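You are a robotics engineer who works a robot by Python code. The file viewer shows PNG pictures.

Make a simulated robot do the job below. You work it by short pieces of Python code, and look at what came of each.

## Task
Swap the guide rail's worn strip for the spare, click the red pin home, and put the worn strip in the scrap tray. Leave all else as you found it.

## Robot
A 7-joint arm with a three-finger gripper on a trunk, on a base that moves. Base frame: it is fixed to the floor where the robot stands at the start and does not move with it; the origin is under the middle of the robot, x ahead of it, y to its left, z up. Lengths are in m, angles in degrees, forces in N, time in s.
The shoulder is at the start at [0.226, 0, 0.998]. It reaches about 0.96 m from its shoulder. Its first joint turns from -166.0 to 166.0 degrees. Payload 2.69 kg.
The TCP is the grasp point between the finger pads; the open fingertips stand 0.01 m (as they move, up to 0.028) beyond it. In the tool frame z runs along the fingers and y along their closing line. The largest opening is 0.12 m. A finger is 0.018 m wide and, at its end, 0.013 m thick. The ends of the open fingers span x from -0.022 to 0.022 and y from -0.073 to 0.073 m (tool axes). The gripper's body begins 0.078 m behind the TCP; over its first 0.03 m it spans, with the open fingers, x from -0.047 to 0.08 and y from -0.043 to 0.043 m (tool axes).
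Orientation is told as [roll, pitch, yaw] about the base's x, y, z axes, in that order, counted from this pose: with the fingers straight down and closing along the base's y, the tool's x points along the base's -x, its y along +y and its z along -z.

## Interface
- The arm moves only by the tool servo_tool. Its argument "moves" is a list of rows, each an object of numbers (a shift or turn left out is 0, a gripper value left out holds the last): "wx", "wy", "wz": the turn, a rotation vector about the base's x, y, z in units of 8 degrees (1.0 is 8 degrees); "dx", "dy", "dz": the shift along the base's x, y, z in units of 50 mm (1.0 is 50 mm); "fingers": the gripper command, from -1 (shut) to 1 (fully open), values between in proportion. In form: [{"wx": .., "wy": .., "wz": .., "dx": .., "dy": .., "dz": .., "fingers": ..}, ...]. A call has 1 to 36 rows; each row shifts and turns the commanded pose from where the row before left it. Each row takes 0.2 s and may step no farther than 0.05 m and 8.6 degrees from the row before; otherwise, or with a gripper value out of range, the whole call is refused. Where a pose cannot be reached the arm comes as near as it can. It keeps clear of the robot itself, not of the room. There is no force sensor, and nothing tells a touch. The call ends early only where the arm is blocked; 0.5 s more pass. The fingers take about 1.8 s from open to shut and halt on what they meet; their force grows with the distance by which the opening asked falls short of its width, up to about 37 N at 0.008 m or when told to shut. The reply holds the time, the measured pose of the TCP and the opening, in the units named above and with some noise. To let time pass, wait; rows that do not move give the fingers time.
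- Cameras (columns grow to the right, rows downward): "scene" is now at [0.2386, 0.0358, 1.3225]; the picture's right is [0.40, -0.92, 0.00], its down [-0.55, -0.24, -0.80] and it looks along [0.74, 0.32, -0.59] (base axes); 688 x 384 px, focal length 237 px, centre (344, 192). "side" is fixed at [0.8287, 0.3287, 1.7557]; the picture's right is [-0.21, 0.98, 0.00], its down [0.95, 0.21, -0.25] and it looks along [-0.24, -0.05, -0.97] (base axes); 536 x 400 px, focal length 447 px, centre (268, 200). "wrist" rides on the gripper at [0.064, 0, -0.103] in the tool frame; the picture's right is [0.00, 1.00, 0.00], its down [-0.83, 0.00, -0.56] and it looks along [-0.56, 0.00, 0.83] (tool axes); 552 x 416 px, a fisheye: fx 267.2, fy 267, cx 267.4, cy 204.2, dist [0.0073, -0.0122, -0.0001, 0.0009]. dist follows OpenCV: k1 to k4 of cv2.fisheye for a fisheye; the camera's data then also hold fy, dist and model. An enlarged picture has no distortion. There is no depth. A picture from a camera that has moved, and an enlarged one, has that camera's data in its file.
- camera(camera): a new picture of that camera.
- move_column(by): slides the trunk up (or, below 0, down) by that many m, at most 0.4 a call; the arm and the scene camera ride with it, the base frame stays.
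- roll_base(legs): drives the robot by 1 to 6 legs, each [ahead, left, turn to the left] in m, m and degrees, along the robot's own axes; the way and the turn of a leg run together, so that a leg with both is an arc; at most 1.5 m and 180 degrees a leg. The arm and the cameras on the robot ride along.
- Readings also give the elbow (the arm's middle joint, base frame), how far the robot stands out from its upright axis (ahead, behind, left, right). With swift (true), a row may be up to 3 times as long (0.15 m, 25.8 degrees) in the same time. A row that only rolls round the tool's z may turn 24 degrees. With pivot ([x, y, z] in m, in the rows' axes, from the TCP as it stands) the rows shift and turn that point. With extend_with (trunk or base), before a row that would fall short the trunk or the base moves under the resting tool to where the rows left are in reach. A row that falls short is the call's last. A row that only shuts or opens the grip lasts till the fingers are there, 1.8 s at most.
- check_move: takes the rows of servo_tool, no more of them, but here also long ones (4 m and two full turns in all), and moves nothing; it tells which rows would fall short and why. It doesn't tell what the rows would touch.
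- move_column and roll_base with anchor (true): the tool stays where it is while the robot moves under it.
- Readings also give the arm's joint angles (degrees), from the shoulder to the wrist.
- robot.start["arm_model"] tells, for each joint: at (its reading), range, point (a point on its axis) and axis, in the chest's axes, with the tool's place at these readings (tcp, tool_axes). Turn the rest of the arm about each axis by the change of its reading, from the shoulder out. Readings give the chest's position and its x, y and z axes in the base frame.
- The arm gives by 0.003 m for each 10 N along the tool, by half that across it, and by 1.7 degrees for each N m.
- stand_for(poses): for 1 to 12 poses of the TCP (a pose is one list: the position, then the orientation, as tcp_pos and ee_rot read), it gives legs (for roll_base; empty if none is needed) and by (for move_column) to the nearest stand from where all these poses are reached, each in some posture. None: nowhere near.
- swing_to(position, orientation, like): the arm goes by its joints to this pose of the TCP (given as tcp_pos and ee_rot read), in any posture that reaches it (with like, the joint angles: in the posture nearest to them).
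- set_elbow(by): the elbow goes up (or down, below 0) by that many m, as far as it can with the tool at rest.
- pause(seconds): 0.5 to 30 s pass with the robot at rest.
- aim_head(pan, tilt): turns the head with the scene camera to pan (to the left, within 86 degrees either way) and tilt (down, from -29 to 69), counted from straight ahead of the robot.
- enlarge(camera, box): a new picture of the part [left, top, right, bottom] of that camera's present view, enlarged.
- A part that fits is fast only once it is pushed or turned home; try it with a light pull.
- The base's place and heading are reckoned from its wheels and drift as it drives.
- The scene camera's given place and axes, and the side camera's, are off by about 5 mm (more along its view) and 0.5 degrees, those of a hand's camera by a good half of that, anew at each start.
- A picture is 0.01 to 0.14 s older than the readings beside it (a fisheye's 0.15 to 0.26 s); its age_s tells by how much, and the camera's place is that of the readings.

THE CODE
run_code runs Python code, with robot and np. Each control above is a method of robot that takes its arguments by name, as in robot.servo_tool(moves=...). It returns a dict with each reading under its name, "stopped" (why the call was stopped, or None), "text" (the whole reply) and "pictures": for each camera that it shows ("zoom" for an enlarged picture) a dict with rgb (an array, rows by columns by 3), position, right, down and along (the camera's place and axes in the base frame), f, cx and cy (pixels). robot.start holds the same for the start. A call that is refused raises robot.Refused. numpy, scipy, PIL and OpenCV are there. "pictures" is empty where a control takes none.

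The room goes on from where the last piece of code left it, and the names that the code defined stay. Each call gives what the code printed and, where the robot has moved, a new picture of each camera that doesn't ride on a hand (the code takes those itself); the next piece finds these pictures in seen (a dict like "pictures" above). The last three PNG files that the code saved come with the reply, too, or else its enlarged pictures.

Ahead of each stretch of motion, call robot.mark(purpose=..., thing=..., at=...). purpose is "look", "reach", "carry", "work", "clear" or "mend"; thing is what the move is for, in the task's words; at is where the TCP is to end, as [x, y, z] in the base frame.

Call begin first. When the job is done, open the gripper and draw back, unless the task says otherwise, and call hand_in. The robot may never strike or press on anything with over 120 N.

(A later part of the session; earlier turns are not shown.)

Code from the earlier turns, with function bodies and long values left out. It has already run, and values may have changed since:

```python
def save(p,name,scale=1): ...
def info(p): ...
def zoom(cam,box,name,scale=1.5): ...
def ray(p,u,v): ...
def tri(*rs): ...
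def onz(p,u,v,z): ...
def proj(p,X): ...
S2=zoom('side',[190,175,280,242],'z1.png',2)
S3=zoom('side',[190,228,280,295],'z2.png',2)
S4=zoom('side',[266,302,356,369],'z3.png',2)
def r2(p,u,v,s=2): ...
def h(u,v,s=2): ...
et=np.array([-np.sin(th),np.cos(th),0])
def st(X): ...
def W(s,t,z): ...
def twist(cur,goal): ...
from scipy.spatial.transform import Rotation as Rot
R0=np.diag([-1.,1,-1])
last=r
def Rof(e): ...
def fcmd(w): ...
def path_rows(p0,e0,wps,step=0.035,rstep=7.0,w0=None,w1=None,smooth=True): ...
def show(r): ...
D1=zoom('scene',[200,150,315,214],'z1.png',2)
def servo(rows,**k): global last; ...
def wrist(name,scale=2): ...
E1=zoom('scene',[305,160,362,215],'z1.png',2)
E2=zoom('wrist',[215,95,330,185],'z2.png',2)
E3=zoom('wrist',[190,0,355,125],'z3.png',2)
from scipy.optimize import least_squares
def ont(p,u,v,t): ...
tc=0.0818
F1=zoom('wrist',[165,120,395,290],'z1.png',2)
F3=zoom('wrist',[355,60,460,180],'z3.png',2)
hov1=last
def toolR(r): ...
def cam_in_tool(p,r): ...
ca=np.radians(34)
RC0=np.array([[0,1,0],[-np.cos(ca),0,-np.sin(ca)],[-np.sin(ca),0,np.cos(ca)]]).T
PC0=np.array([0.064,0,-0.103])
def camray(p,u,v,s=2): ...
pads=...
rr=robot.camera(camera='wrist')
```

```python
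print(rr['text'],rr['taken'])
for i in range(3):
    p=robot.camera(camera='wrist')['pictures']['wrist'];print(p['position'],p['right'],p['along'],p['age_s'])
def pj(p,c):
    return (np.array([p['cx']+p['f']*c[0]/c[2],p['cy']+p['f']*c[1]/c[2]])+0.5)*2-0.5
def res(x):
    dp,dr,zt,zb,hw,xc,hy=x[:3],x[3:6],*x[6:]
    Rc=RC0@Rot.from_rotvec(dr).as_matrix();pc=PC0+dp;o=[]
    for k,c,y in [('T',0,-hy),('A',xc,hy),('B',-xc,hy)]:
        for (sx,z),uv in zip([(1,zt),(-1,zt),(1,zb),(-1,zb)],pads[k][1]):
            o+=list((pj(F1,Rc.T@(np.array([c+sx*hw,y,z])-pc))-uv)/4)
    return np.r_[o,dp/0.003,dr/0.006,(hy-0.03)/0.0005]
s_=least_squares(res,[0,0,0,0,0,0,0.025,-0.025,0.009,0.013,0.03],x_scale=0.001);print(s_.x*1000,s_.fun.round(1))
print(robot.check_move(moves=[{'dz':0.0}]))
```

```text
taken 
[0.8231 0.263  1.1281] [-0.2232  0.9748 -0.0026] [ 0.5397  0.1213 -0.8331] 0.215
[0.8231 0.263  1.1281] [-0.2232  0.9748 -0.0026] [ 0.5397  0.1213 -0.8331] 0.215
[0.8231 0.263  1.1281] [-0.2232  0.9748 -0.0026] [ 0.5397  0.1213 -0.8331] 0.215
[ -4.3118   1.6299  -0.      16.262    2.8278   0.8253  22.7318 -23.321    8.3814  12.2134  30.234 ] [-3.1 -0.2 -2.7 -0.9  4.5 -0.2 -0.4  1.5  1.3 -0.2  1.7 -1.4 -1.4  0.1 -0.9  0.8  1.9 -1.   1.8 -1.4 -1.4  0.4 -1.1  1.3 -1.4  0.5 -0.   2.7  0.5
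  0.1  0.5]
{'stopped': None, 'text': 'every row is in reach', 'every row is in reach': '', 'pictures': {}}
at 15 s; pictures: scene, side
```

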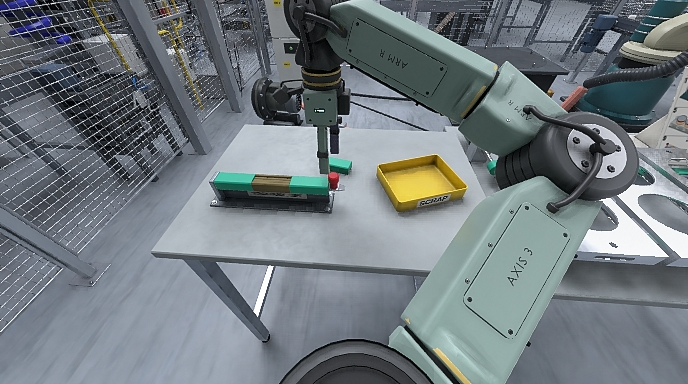

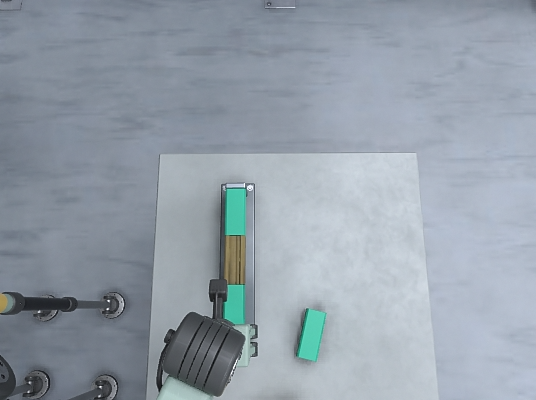

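```python
YAW=12.6
cmd_p=W(0.924,0.0765,1.024);cmd_e=[0,0,12.6]
def go(wps,w=None,step=0.035,rstep=7.0,check=False,extra=[],smooth=True):
    global cmd_p,cmd_e
    rows=path_rows(cmd_p,cmd_e,wps,step=step,rstep=rstep,w1=w,smooth=smooth)+extra
    if check:
        print(len(rows),robot.check_move(moves=rows)['text']);return
    r=servo(rows);cmd_p=np.array(wps[-1][0],float);cmd_e=list(wps[-1][1])
    dR=np.degrees((Rof(r['ee_rot'])*Rof(cmd_e).inv()).as_rotvec())
    print(' err mm',(st(np.array(r['tcp_pos'])-cmd_p)*1000).round(1),'deg(stz)',st(dR).round(2))
    return r
def tcp_for(g,e,off): return np.array(g)-Rof(e).as_matrix()@R0@np.array(off)
AL=75;EP=[0,AL,YAW];GOFF=[0,0,0.0185]
gpin=W(0.939,0.082,0.942)
pre=tcp_for(gpin,EP,[0,0,0.0185+0.035]);print(st(pre))
go([(pre,EP),(tcp_for(gpin,EP,GOFF),EP)],w=0.05,check=True)
robot.mark(purpose='reach',thing='red pin',at=tcp_for(gpin,EP,GOFF).tolist())
go([(pre,EP)],w=0.05)
hov2=last
w2=wrist('z1.png')
G1=zoom('scene',[305,150,400,215],'z2.png',2)
G2=zoom('wrist',[190,90,345,265],'z3.png',2)
print(cam_in_tool(G2,hov2))
```

```text
[0.9907 0.082  0.9558]
14 every row is in reach
t 18.8 tcp [0.9438, 0.2959, 0.9565] st [0.9856 0.0829 0.9565] rot [0.8, 70.9, 13.3] w 0.0499 
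 j [72.2, 64.0, -63.6, 109.2, -48.7, 80.6, -52.2] elbow [1.3238, 0.0721, 0.8554] chest [1.0721, -0.2134, 0.9995] stopped stopped in row 13: the arm was blocked; the commanded pose is now the measured one {"joints allow a turn about the tool's z of": [220.0, -130.0], 'stopped in row 13': 'the arm was blocked; the commanded pose is now the measured one'}
 err mm [-5.1  0.9  0.7] deg(stz) [ 0.26 -4.1  -0.07]
z2.png {'position': [1.0411, -0.1035, 1.311], 'right': [0.9575, 0.2886, -0.0001], 'down': [0.2041, -0.6774, -0.7067], 'along': [-0.204, 0.6767, -0.7075], 'f': 1402.4, 'cx': 293.8, 'cy': 248.1, 'age_s': 0.03} (384, 688, 3)
z3.png {'position': [1.0189, 0.313, 1.0526], 'right': [-0.2184, 0.9758, 0.0094], 'down': [0.7769, 0.1796, -0.6034], 'along': [-0.5905, -0.1246, -0.7974], 'f': 779.4, 'cx': 275.4, 'cy': 366.0, 'age_s': 0.217} (552, 552, 3)
(array([ 0.0656,  0.0008, -0.1042]), array([[ 0.005 , -0.8311, -0.5561],
       [ 1.    ,  0.0038,  0.003 ],
       [-0.0004, -0.556 ,  0.8312]]))
at 19 s; pictures: scene, side, z1.png, z2.png, z3.png
```

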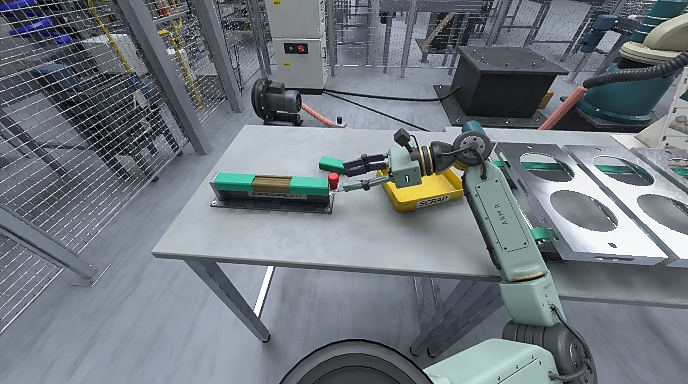

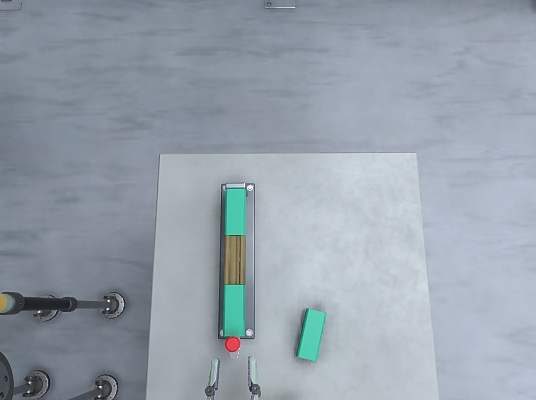

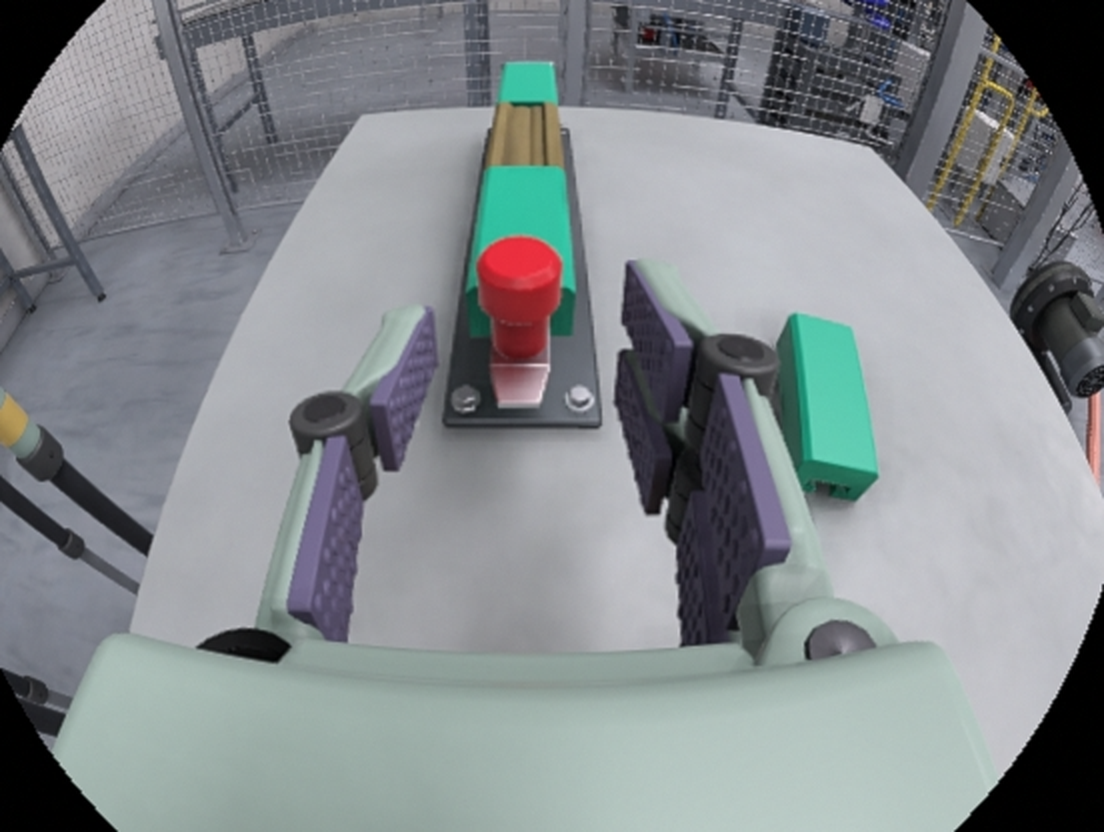

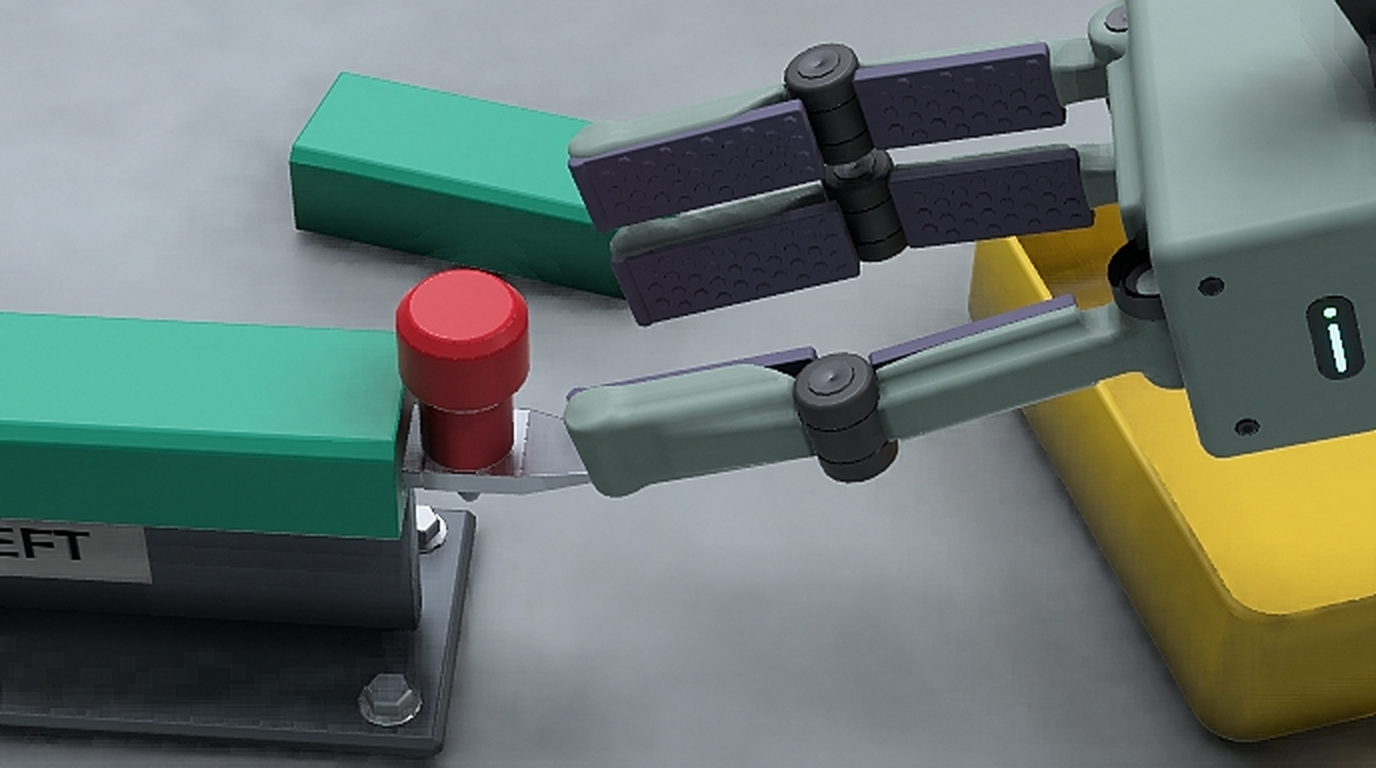

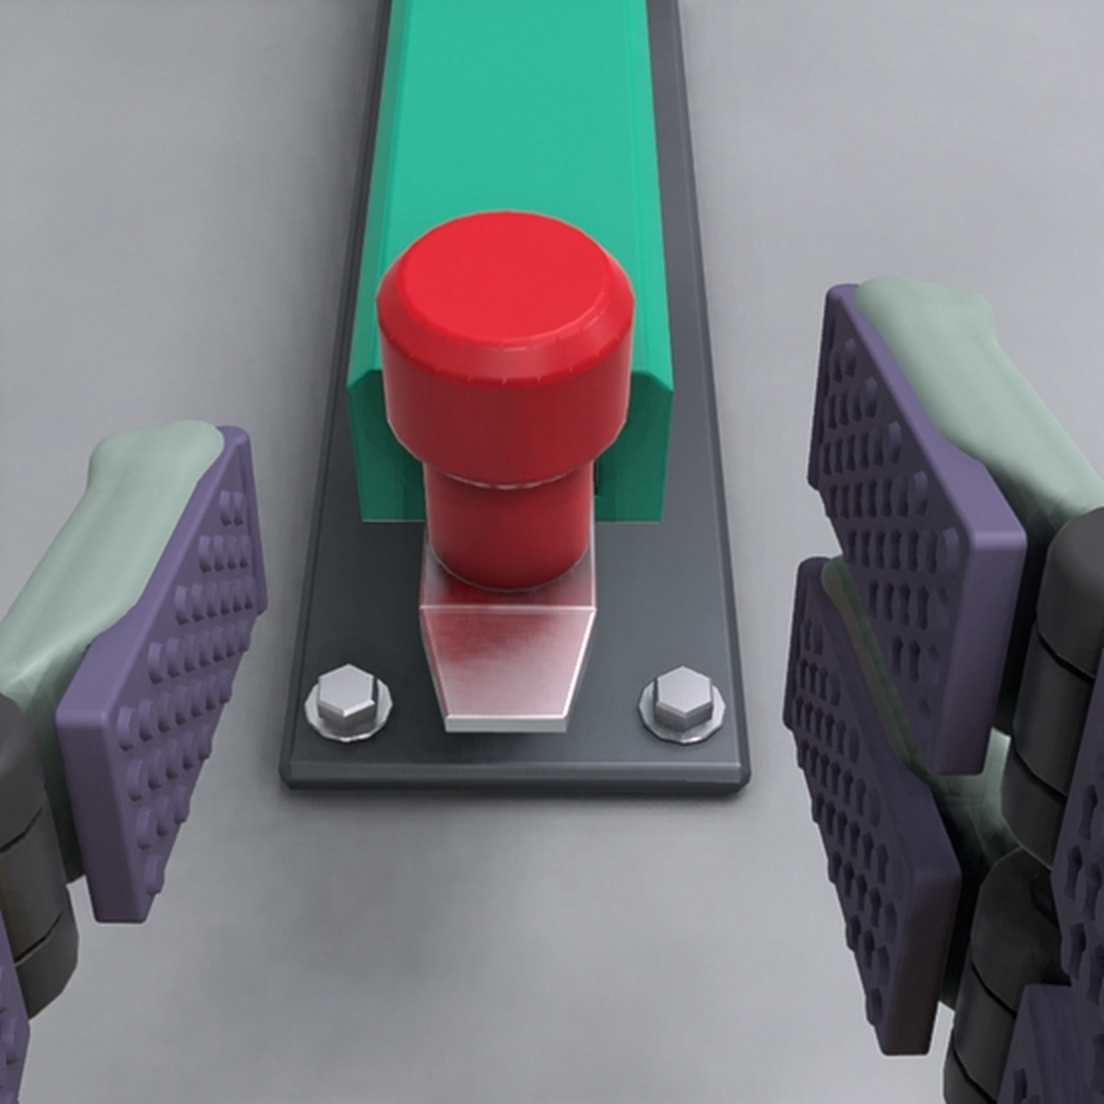

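```python
cmd_p=np.array(last['tcp_pos']);cmd_e=list(last['ee_rot'])
zoom('scene',[440,170,640,384],'z1.png',2)
zoom('scene',[370,140,500,220],'z2.png',2)
am=robot.start['arm_model']
def fk(q,r):
    pts=np.array(am['point'],float);ax=np.array(am['axis'],float);tcp=np.array(am['tcp'],float);Rt=np.array(am['tool_axes'],float).T
    T=np.eye(3);o=np.zeros(3);out=[];axs=[]
    for i in range(7):
        out.append(T@pts[i]+o);axs.append(T@ax[i])
        Ri=Rot.from_rotvec(ax[i]/np.linalg.norm(ax[i])*np.radians(q[i]-am['at'][i])).as_matrix()
        o=o+T@(pts[i]-Ri@pts[i]);T=T@Ri
    C=np.array(r['chest axes']).T;c=np.array(r['chest position'])
    return C@(T@tcp+o)+c,C@T@Rt,[C@p+c for p in out],[C@a for a in axs]
p,Rt,js,_=fk(last['joint angles'],last);print(p,last['tcp_pos']);print([st(j) for j in js])
p,Rt,js,_=fk(hov1['joint angles'],hov1);print(p,hov1['tcp_pos'])
e=st(fk(last['joint angles'],last)[2][3]);wv=st(fk(last['joint angles'],last)[2][5])
print(min((np.hypot(max(-0.083-x[1],0),max(x[2]-0.853,0)),a) for a in np.linspace(0,1,50) for x in [e+a*(wv-e)]))
```

```text
z1.png {'position': [1.0411, -0.1035, 1.311], 'right': [0.9575, 0.2886, -0.0001], 'down': [0.2041, -0.6774, -0.7067], 'along': [-0.204, 0.6767, -0.7075], 'f': 426.0, 'cx': 70.7, 'cy': 39.5, 'age_s': 0.03} (384, 688, 3)
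z2.png {'position': [1.0411, -0.1035, 1.311], 'right': [0.9575, 0.2886, -0.0001], 'down': [0.2041, -0.6774, -0.7067], 'along': [-0.204, 0.6767, -0.7075], 'f': 1139.4, 'cx': -92.8, 'cy': 249.6, 'age_s': 0.03} (384, 688, 3)
[0.945  0.2967 0.9565] [0.9438, 0.2959, 0.9565]
[array([ 1.0013, -0.3421,  1.0995]), array([ 1.0013, -0.3421,  0.9995]), array([ 1.0942, -0.314 ,  0.9521]), array([ 1.3084, -0.216 ,  0.8557]), array([ 1.2956, -0.1072,  0.9058]), array([1.2094, 0.083 , 1.0335]), array([1.1433, 0.0832, 1.0106])]
[0.8854 0.2747 1.0223] [0.885, 0.2758, 1.0233]
(np.float64(0.07027517445937019), np.float64(0.32653061224489793))
at 19 s; pictures: z1.png, z2.png
```

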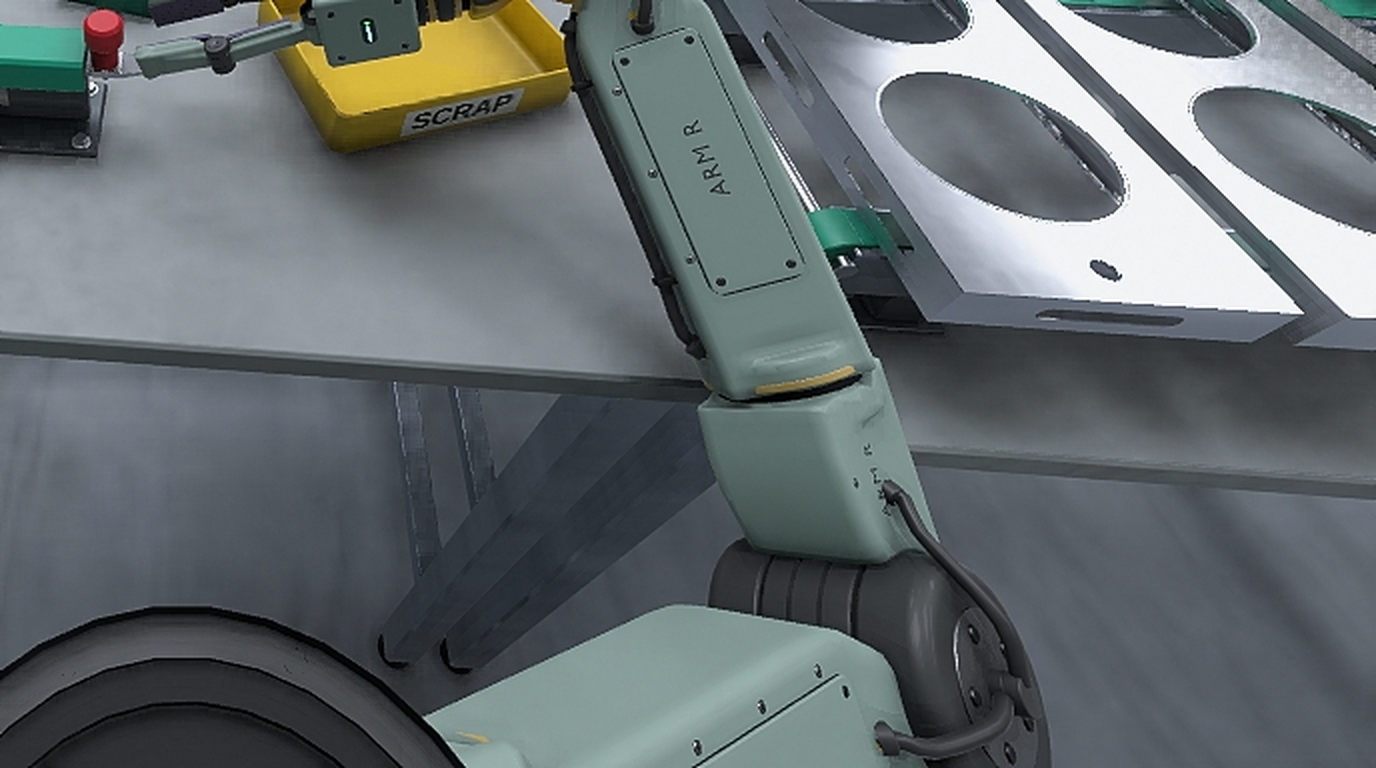

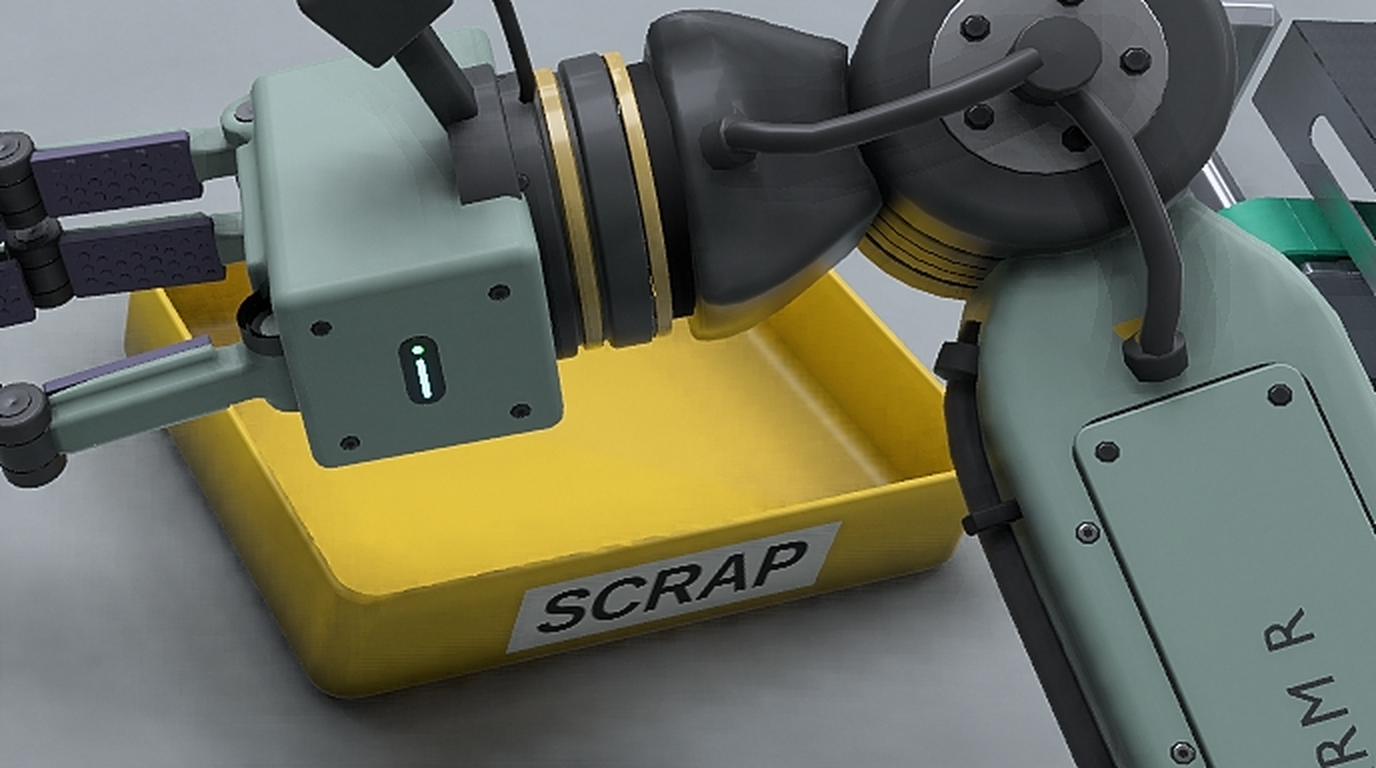

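```python
def jac(q,r):
    p,Rt,js,ax=fk(q,r);J=np.zeros((6,7))
    for i in range(7):
        a=ax[i]/np.linalg.norm(ax[i]);J[:3,i]=np.cross(a,p-js[i]);J[3:,i]=a
    return p,Rt,J,js
def track(q,r,p0,e0,wps,n=40,Wt=np.ones(7)):
    q=np.array(q,float);out=[];pa,Ra=np.array(p0,float),Rof(e0)
    for pb,eb in wps:
        Rb=Rof(eb)
        for a in np.linspace(0,1,n+1)[1:]:
            pt=pa+a*(pb-pa);Rtg=(Rot.from_rotvec(a*(Rb*Ra.inv()).as_rotvec())*Ra).as_matrix()@R0
            for _ in range(3):
                p,Rt,J,js=jac(q,r);er=np.r_[pt-p,Rot.from_matrix(Rtg@Rt.T).as_rotvec()]
                Jw=J/Wt;q+=np.degrees((Jw.T@np.linalg.solve(Jw@Jw.T+1e-8*np.eye(6),er))/Wt)
            out.append((q.copy(),st(js[3])))
        pa,Ra=np.array(pb,float),Rb
    return out
o=track(hov1['joint angles'],hov1,hov1['tcp_pos'],hov1['ee_rot'],[(np.array(last['tcp_pos']),last['ee_rot'])]);print(o[-1][0].round(1),o[-1][1],last['joint angles'])
o=track([-2.6,116.8,-54.9,105.6,-51.9,111.9,-55.5],hov1,[0.7009,-0.0368,1.0972],[0,0,101.7],[(np.array(hov1['tcp_pos']),hov1['ee_rot'])]);print(o[-1][0].round(1),o[-1][1],hov1['joint angles'])
def selfmotion(q,r,zs):
    q=np.array(q,float);p0,Rt0,J,js=jac(q,r);res=[]
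    for zt in zs:
        for _ in range(400):
            p,Rt,J,js=jac(q,r);n=np.linalg.svd(J)[2][-1]
            dz=(fk(q+n*0.1,r)[2][3][2]-js[3][2])/0.1
            stp=np.clip((zt-js[3][2])/dz,-1.5,1.5)
            q+=n*stp+np.degrees(np.linalg.pinv(J)@np.r_[p0-p,Rot.from_matrix(Rt0@Rt.T).as_rotvec()])
            if abs(zt-js[3][2])<5e-4:break
        res.append((q.copy(),st(js[3])))
    return res
for q,e in selfmotion(last['joint angles'],last,[0.95,1.05,1.1,1.15,1.19]): print(q.round(1),e)
```

```text
[ 68.4  58.5 -57.  109.3 -53.8  85.5 -47.8] [ 1.2869 -0.2031  0.8257] [72.2, 64.0, -63.6, 109.2, -48.7, 80.6, -52.2]
[ 44.1 107.1 -63.1 103.8 -65.3 110.4 -22.6] [ 1.2189 -0.0808  1.1188] [45.8, 110.1, -65.2, 104.1, -63.1, 107.3, -24.0]
[ 78.3  81.  -78.4 109.2 -32.1  68.9 -66.4] [ 1.3453 -0.2417  0.95  ]
[ 80.   98.2 -90.7 109.2 -12.4  62.3 -83.9] [ 1.3477 -0.2508  1.0499]
[ 79.3 106.9 -97.1 109.2  -1.4  61.3 -93.8] [ 1.3362 -0.2492  1.1   ]
[  77.5  116.1 -104.5  109.2   10.3   62.  -104.4] [ 1.3149 -0.2428  1.15  ]
[  74.4  124.  -111.9  109.2   20.3   64.2 -113.4] [ 1.2889 -0.2333  1.19  ]
at 19 s; pictures: none, as the robot has not moved
```

```python
robot.mark(purpose='mend',thing='elbow clear of the table',at=list(last['tcp_pos']))
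last=robot.set_elbow(by=0.27);show(last);print(last['text'])
hov3=last
G3=zoom('wrist',[190,90,345,265],'z1.png',2)
G4=zoom('scene',[305,150,400,215],'z2.png',2)
G5=zoom('side',[190,322,280,400],'z3.png',2)
print(cam_in_tool(G3,hov3))
```

```text
t 20.7 tcp [0.9441, 0.2975, 0.958] st [0.9863 0.0844 0.958 ] rot [1.0, 71.0, 13.6] w 0.0499 
 j [78.6, 111.6, -100.9, 109.2, 4.6, 61.4, -99.3] elbow [1.3452, 0.0514, 1.1272] chest [1.0711, -0.2144, 1.0002] stopped None {}
clock: 20.7
tcp_pos: [0.9441, 0.2975, 0.958]
ee_rot: [1.0, 71.0, 13.6]
width: 0.0499
joint angles: [78.6, 111.6, -100.9, 109.2, 4.6, 61.4, -99.3]
elbow: [1.3452, 0.0514, 1.1272]
trunk travel left (down, up): [-0.577, 0.037]
robot x, y, heading: [1.0988, -0.3361, 101.9]
stands out: [0.699, 0.306, 0.306, 0.399]
chest position: [1.0711, -0.2144, 1.0002]
chest axes: [[-0.2024, 0.9793, 0.0001], [-0.9793, -0.2024, -0.0002], [-0.0002, -0.0001, 1.0]]
head pan, tilt: [5.1, 45.0]
z1.png {'position': [1.0198, 0.313, 1.0535], 'right': [-0.2196, 0.9755, 0.0101], 'down': [0.7769, 0.1811, -0.6029], 'along': [-0.59, -0.1247, -0.7977], 'f': 779.4, 'cx': 275.4, 'cy': 366.0, 'age_s': 0.223} (552, 552, 3)
z2.png {'position': [1.0408, -0.1039, 1.3122], 'right': [0.9575, 0.2886, 0.0002], 'down': [0.2043, -0.6771, -0.7069], 'along': [-0.2039, 0.6769, -0.7073], 'f': 1402.4, 'cx': 293.8, 'cy': 248.1, 'age_s': 0.037} (384, 688, 3)
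z3.png {'position': [0.8287, 0.3287, 1.7557], 'right': [-0.2128, 0.9771, 0.0], 'down': [0.947, 0.2063, -0.2461], 'along': [-0.2405, -0.0524, -0.9692], 'f': 2293.9, 'cx': 437.2, 'cy': -625.6, 'age_s': 0.036} (400, 536, 3)
(array([ 0.0652, -0.0009, -0.1041]), array([[ 0.0044, -0.8298, -0.558 ],
       [ 1.    ,  0.0031,  0.003 ],
       [-0.0009, -0.558 ,  0.8298]]))
at 21 s; pictures: scene, side, z1.png, z2.png, z3.png
```

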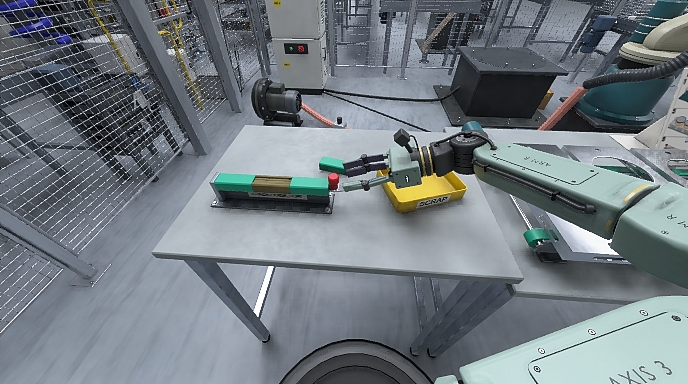

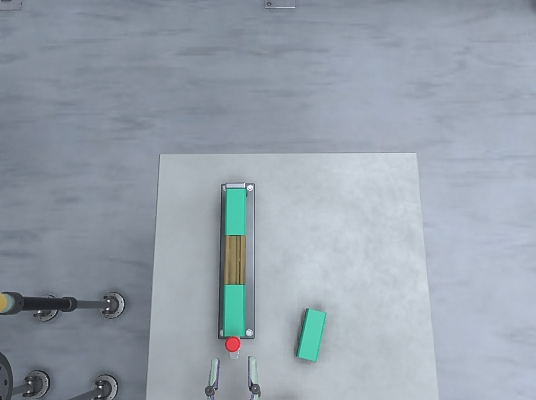

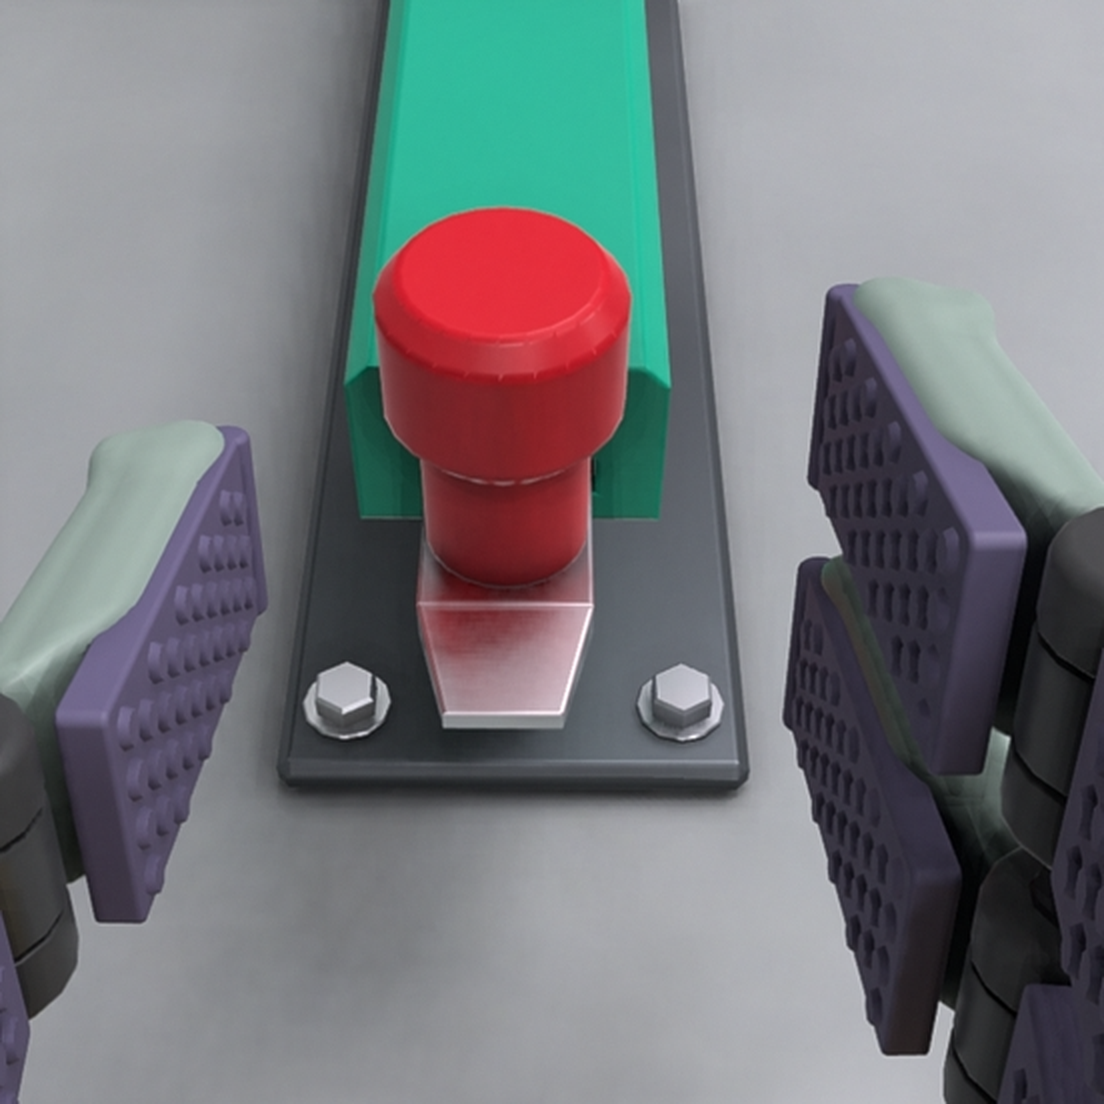

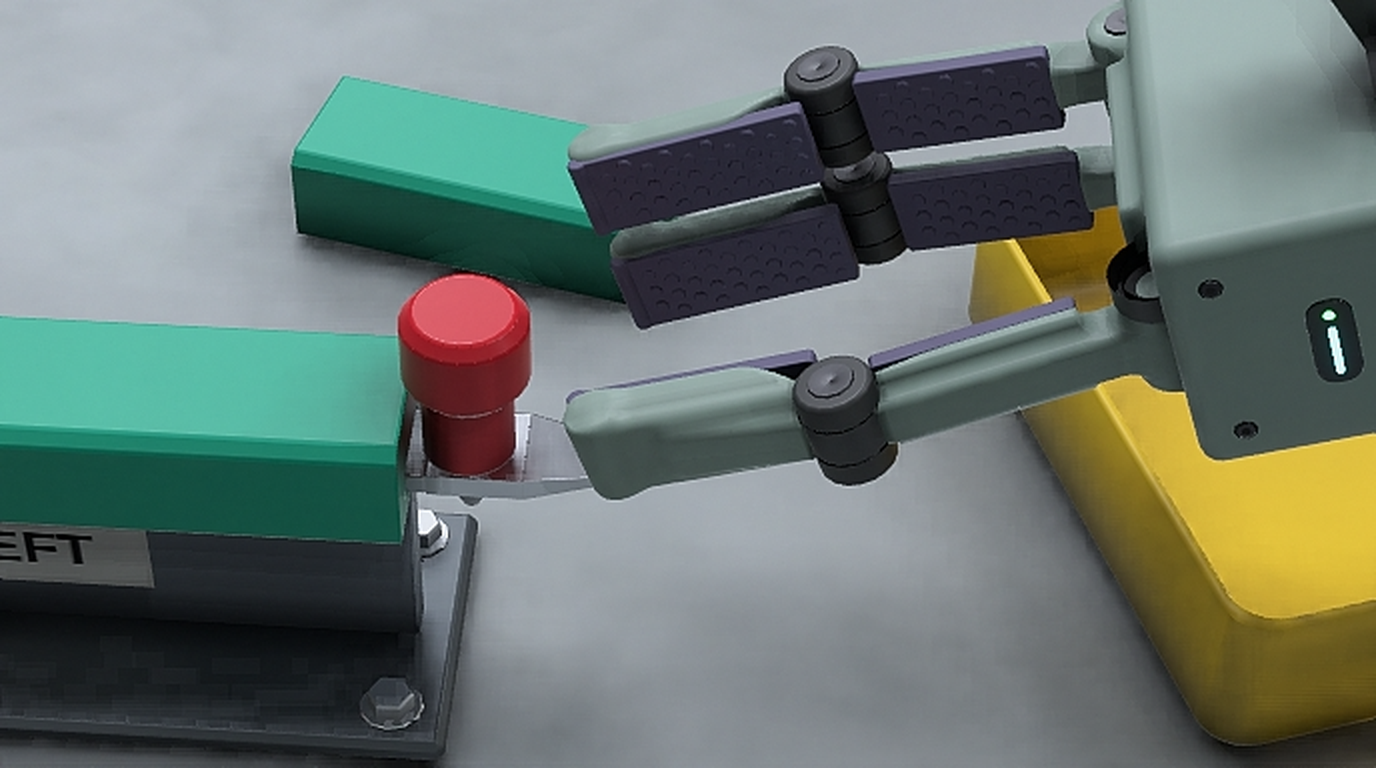

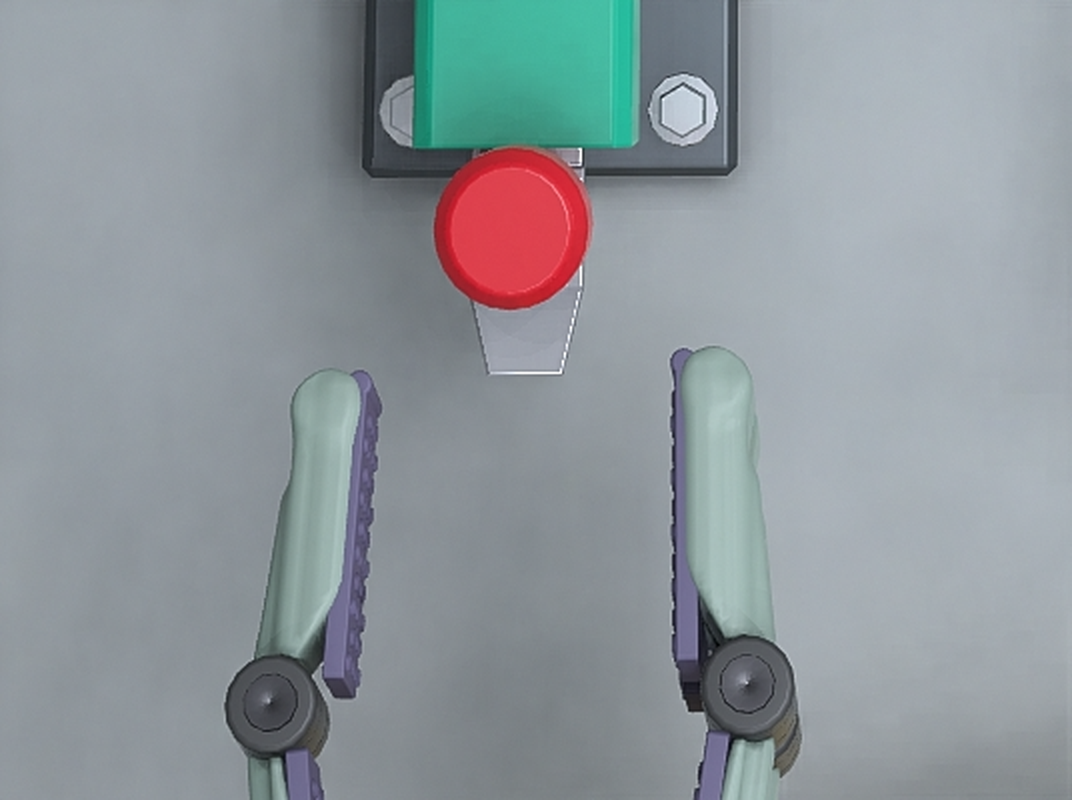

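```python
ms=[cam_in_tool(F1,hov1),cam_in_tool(robot.start['pictures']['wrist'],robot.start),cam_in_tool(G2,hov2),cam_in_tool(G3,hov3)]
def setmount():
    global PM,RM
    PM=np.mean([m[0] for m in ms],0);RM=Rot.from_matrix([m[1] for m in ms]).mean().as_matrix()
setmount()
def camR(p): return Rot.from_matrix(np.array([p['right'],p['down'],p['along']]).T).as_matrix()
def hand(p):
    Rt=camR(p)@RM.T;return p['position']-Rt@PM,Rt
obs=[]  # (camera, picture, name, uv, hand picture)
def add(cam,p,d,hp=None):
    for k,uv in d.items(): obs.append((cam,p,k,np.array(uv,float),hp))
add('w',G3,{'pin':(502,272),'nose-':(443,714),'nose+':(565,713),'tap-':(417,604),'tap+':(593,604),'fb-':(360,518),'fb+':(659,519),'fc-':(345,384),'fc+':(671,386),'bolt-':(346,684),'bolt+':(681,686),
 '@Tt+':(248,431),'@Tt-':(267,612),'@Tb+':(110,708),'@Tb-':(147,920),'@At+':(828,290),'@At-':(808,480),'@Ab+':(970,532),'@Ab-':(938,773),'@Bt+':(800,562),'@Bt-':(783,722),'@Bb+':(913,872),'@Bb-':(884,1053)},G3)
add('c',G4,{'pin':(463,309),'tap-':(527,479),'tap+':(531,414),'fb-':(399,542),'fc-':(395,465),'ft-':(398,444),'bolt-':(391,691),'@At+':(568,166),'@At-':(598,234),'@Ab+':(803,112),'@Ab-':(823,179),'@Bt+':(611,264),'@Bt-':(640,329),'@Bb+':(839,209),'@Bb-':(859,275)},G3)
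add('s',G5,{'pin':(511,230),'nose-':(488,373),'nose+':(562,373),'tap+':(582,287),'bolt+':(682,109),'ft-':(433,146),'ft+':(615,146),'@Tb+':(351,681),'@Ab+':(678,661)},G3)
add('w',E2,{'pin':(547,748),'ft-':(355,497),'ft+':(741,500),'fc-':(317,490),'fc+':(775,494)})
add('w',E3,{'nt-':(411,248),'nt+':(702,251)})
add('c',E1,{'pin':(688,213),'nt+':(113,222),'nt-':(73,345),'ft-':(611,372),'fc-':(607,397),'fb-':(611,491),'tap-':(761,416),'tap+':(765,337),'nose-':(846,415),'nose+':(851,361),'bolt-':(601,665)})
add('s',S3,{'nt-':(421,679),'nt+':(633,678),'mt-':(433,85),'mt+':(637,85)})
add('s',S2,{'et-':(443,166),'et+':(640,166)})
add('c',D1,{'et-':(168,373),'et+':(238,268),'mt-':(614,393),'mt+':(661,290)})
add('s',S4,{'sn-':(513,84),'sn+':(704,130),'sf+':(586,706),'sf-':(390,656)})
add('w',F3,{'sn-':(551,323),'sn+':(761,392),'sf-':(204,947),'sf+':(380,993)})
add('c',G4,{'sn-':(298,150),'sn+':(345,76)})
add('c',E1,{'sf-':(895,109),'sf+':(942,17)})
def corr(p,c):
    R_=camR(p);return p['position']+R_@c[:3],R_@Rot.from_rotvec(c[3:]).as_matrix()
def bundle(obs,verbose=True):
    names=sorted({o[2] for o in obs});ni={n:i for i,n in enumerate(names)}
    X0=[]
    for n in names:
        os_=[o for o in obs if o[2]==n];rs=[r2(o[1],*o[3]) for o in os_]
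        X=tri(*rs)[0] if len(rs)>1 else rs[0][0]+rs[0][1]*0.12
        if n[0]=='@': pp,Rt=hand(os_[0][4]);X=Rt.T@(X-pp)
        X0.append(X)
    hs=[hand(o[4]) if o[2][0]=='@' else None for o in obs]
    def f(x):
        C={'w':x[:6],'c':x[6:12],'s':x[12:18]};Xs=x[18:].reshape(-1,3);o=[]
        for (cam,p,n,uv,hp),hh in zip(obs,hs):
            X=Xs[ni[n]]
            if hh is not None: X=hh[0]+hh[1]@X
            pc,Rc=corr(p,C[cam]);c=Rc.T@(X-pc)
            sig=max(1.5,2*p['f']*0.0003/c[2])
            o+=list((pj(p,c)-uv)/sig)
        g=lambda n:Xs[ni['@'+n]]
        for e in 'tb':
            o+=[(g('T'+e+'+')[0]+g('T'+e+'-')[0])/0.0005,(g('A'+e+'+')[0]+g('B'+e+'-')[0])/0.0005,(g('A'+e+'-')[0]+g('B'+e+'+')[0])/0.0005]
            o+=[(g('T'+e+'+')[1]+g('A'+e+'+')[1])/0.0005,(g('T'+e+'-')[1]+g('B'+e+'-')[1])/0.0005,(g('A'+e+'+')[1]-g('B'+e+'-')[1])/0.0005]
            for a in ['T+','T-','A-','B+','B-']: o.append((g(a[0]+e+a[1])[2]-g('A'+e+'+')[2])/0.0007)
        lv=[Xs[ni[n]][2] for n in ['ft-','ft+','nt-','nt+','mt-','mt+','et-','et+']];o+=list((lv-np.mean(lv))/0.0003)
        lv=[Xs[ni[n]][2] for n in ['sn-','sn+','sf-','sf+']];o+=list((lv-np.mean(lv))/0.0003)
        return np.r_[o,x[:3]/0.003,x[3:6]/0.006,x[6:9]/0.006,x[9:12]/0.009,x[12:15]/0.012,x[15:18]/0.012]
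    s_=least_squares(f,np.r_[np.zeros(18),np.ravel(X0)],x_scale=0.001,loss='soft_l1')
    x=s_.x;Q={n:x[18:].reshape(-1,3)[i] for n,i in ni.items()}
    if verbose:
        print('cams',(x[:18]*1000).round(1).reshape(3,6),'rms',np.sqrt(np.mean(s_.fun**2)),'max',np.abs(s_.fun).max())
        for n in names: print(n,((Q[n] if n[0]=='@' else st(Q[n]))*1000).round(1))
    return {'w':x[:6],'c':x[6:12],'s':x[12:18]},Q
CC,Q=bundle(obs)
pp,Rt=hand(G3);print('hand',st(pp),Rot.from_matrix(Rt@R0).as_euler('xyz',degrees=True),st(cmd_p),cmd_e)
```

```text
cams [[  2.7   1.    1.3   1.2 -10.5  -7.5]
 [ -1.1  -6.3   7.1  -3.1  -4.5   2.6]
 [  6.9   9.3   3.9   2.8  -6.2   5.9]] rms 0.745704849121559 max 2.545633966195113
@Ab+ [ 21.6  26.4 -20.3]
@Ab- [  3.9  27.5 -19.4]
@At+ [21.9 25.  26.4]
@At- [ 4.3 24.8 26.5]
@Bb+ [ -3.6  26.7 -20.4]
@Bb- [-21.3  26.8 -19.8]
@Bt+ [-4.  24.9 26.6]
@Bt- [-21.9  25.   26.5]
@Tb+ [  9.1 -26.1 -20.4]
@Tb- [ -9.  -26.5 -19.9]
@Tt+ [  8.8 -25.3  25.9]
@Tt- [ -9.4 -25.3  25.5]
bolt+ [920.2 104.3 874.3]
bolt- [920.8  54.9 874.6]
et+ [656.9  97.  935.7]
et- [656.8  65.8 935.6]
fb+ [1002.1   91.2  990.5]
fb- [923.9  60.8 912.3]
fc+ [924.2  98.9 933.9]
fc- [924.3  61.4 933.6]
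ft+ [924.   96.5 935.7]
ft- [924.2  65.3 935.5]
mt+ [745.1  96.7 935.5]
mt- [745.6  65.7 935.7]
nose+ [961.8  86.5 920.5]
nose- [961.8  73.6 920.2]
nt+ [835.7  96.6 935.5]
nt- [835.7  65.3 935.6]
pin [936.2  80.3 957.6]
sf+ [970.9 225.7 885.8]
sf- [963.3 195.8 885.8]
sn+ [885.7 247.3 885.8]
sn- [878.2 217.5 885.7]
tap+ [947.4  89.6 922. ]
tap- [948.4  70.  922.8]
hand [0.9864 0.0834 0.9582] [ 0.9268 70.8542 13.5077] [0.9856 0.0829 0.9565] [0.8, 70.9, 13.3]
at 21 s; pictures: none, as the robot has not moved
```

```python
YAW=12.5;EP=[0,75,YAW];GOFF=np.array([0,0,0.018])
def est(p=None):
    p=p or robot.camera(camera='wrist')['pictures']['wrist']
    pp,Rt=hand(p);return pp,Rot.from_matrix(Rt@R0).as_euler('xyz',degrees=True)
def predict(wps):
    o=track(last['joint angles'],last,last['tcp_pos'],last['ee_rot'],wps,n=15)
    qs=np.array([a for a,b in o]);el=np.array([b for a,b in o]);print('pred end q',qs[-1].round(0),'elbow',el[-1],'min elbow z',el[:,2].min().round(3),'q max',qs.max(0).round(0),'q min',qs.min(0).round(0))
def go(wps,w=None,step=0.035,rstep=7.0,check=False,extra=[],smooth=True,pre=[]):
    global cmd_p,cmd_e
    rows=pre+path_rows(cmd_p,cmd_e,wps,step=step,rstep=rstep,w1=w,smooth=smooth)+extra
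    if check:
        predict(wps);print(len(rows),robot.check_move(moves=rows)['text']);return
    r=servo(rows)
    if r['stopped']: cmd_p=np.array(r['tcp_pos']);cmd_e=list(r['ee_rot'])
    else: cmd_p=np.array(wps[-1][0],float);cmd_e=list(wps[-1][1])
    report();return r
def report():
    p=robot.camera(camera='wrist')['pictures']['wrist'];ms.append(cam_in_tool(p,last))
    pp,ee=est(p);dR=np.degrees((Rof(ee)*Rof(cmd_e).inv()).as_rotvec())
    print(' hand',st(pp),'err mm',(st(pp-cmd_p)*1000).round(1),'deg(stz)',st(dR).round(2),'| reading err',(st(np.array(last['tcp_pos'])-cmd_p)*1000).round(1))
cmd_p,cmd_e=est(G3)
gpin=W(0.9362,0.0803,0.9485);tp=tcp_for(gpin,EP,GOFF)
go([(tp,EP)],check=True)
robot.mark(purpose='reach',thing='red pin',at=tp.tolist())
go([(tp,EP)],w=0.042,step=0.015,rstep=2)
hov4=last
H3=zoom('wrist',[190,90,345,265],'z1.png',2)
H4=zoom('scene',[305,150,400,215],'z2.png',2)
H5=zoom('side',[190,322,280,400],'z3.png',2)
```

```text
pred end q [  77.  109. -101.  112.    6.   57. -100.] elbow [ 1.3286 -0.2366  1.1083] min elbow z 1.108 q max [  78.  111. -101.  112.    6.   61.  -99.] q min [  77.  109. -101.  109.    5.   57. -100.]
1 every row is in reach
t 22.1 tcp [0.9132, 0.2863, 0.9512] st [0.9537 0.0802 0.9512] rot [-0.3, 75.0, 12.4] w 0.0421 
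 j [77.6, 106.0, -98.8, 112.3, 2.8, 56.9, -97.0] elbow [1.3533, 0.0603, 1.0913] chest [1.0718, -0.2138, 0.9998] stopped None {"joints allow a turn about the tool's z of": [50.0, -130.0]}
 hand [0.9538 0.0792 0.9528] err mm [ 0.2 -1.  -0.4] deg(stz) [-0.05 -0.05  0.12] | reading err [ 0.1 -0.1 -2. ]
z1.png {'position': [0.9952, 0.3038, 1.0423], 'right': [-0.2191, 0.9757, 0.0039], 'down': [0.7338, 0.1674, -0.6583], 'along': [-0.643, -0.1413, -0.7527], 'f': 779.4, 'cx': 275.4, 'cy': 366.0, 'age_s': 0.234} (552, 552, 3)
z2.png {'position': [1.0411, -0.1038, 1.3107], 'right': [0.9575, 0.2886, 0.0], 'down': [0.2041, -0.6772, -0.7069], 'along': [-0.204, 0.6769, -0.7073], 'f': 1402.4, 'cx': 293.8, 'cy': 248.1, 'age_s': 0.014} (384, 688, 3)
z3.png {'position': [0.8287, 0.3287, 1.7557], 'right': [-0.2128, 0.9771, 0.0], 'down': [0.947, 0.2063, -0.2461], 'along': [-0.2405, -0.0524, -0.9692], 'f': 2293.9, 'cx': 437.2, 'cy': -625.6, 'age_s': 0.046} (400, 536, 3)
at 22 s; pictures: scene, side, z1.png, z2.png, z3.png
```

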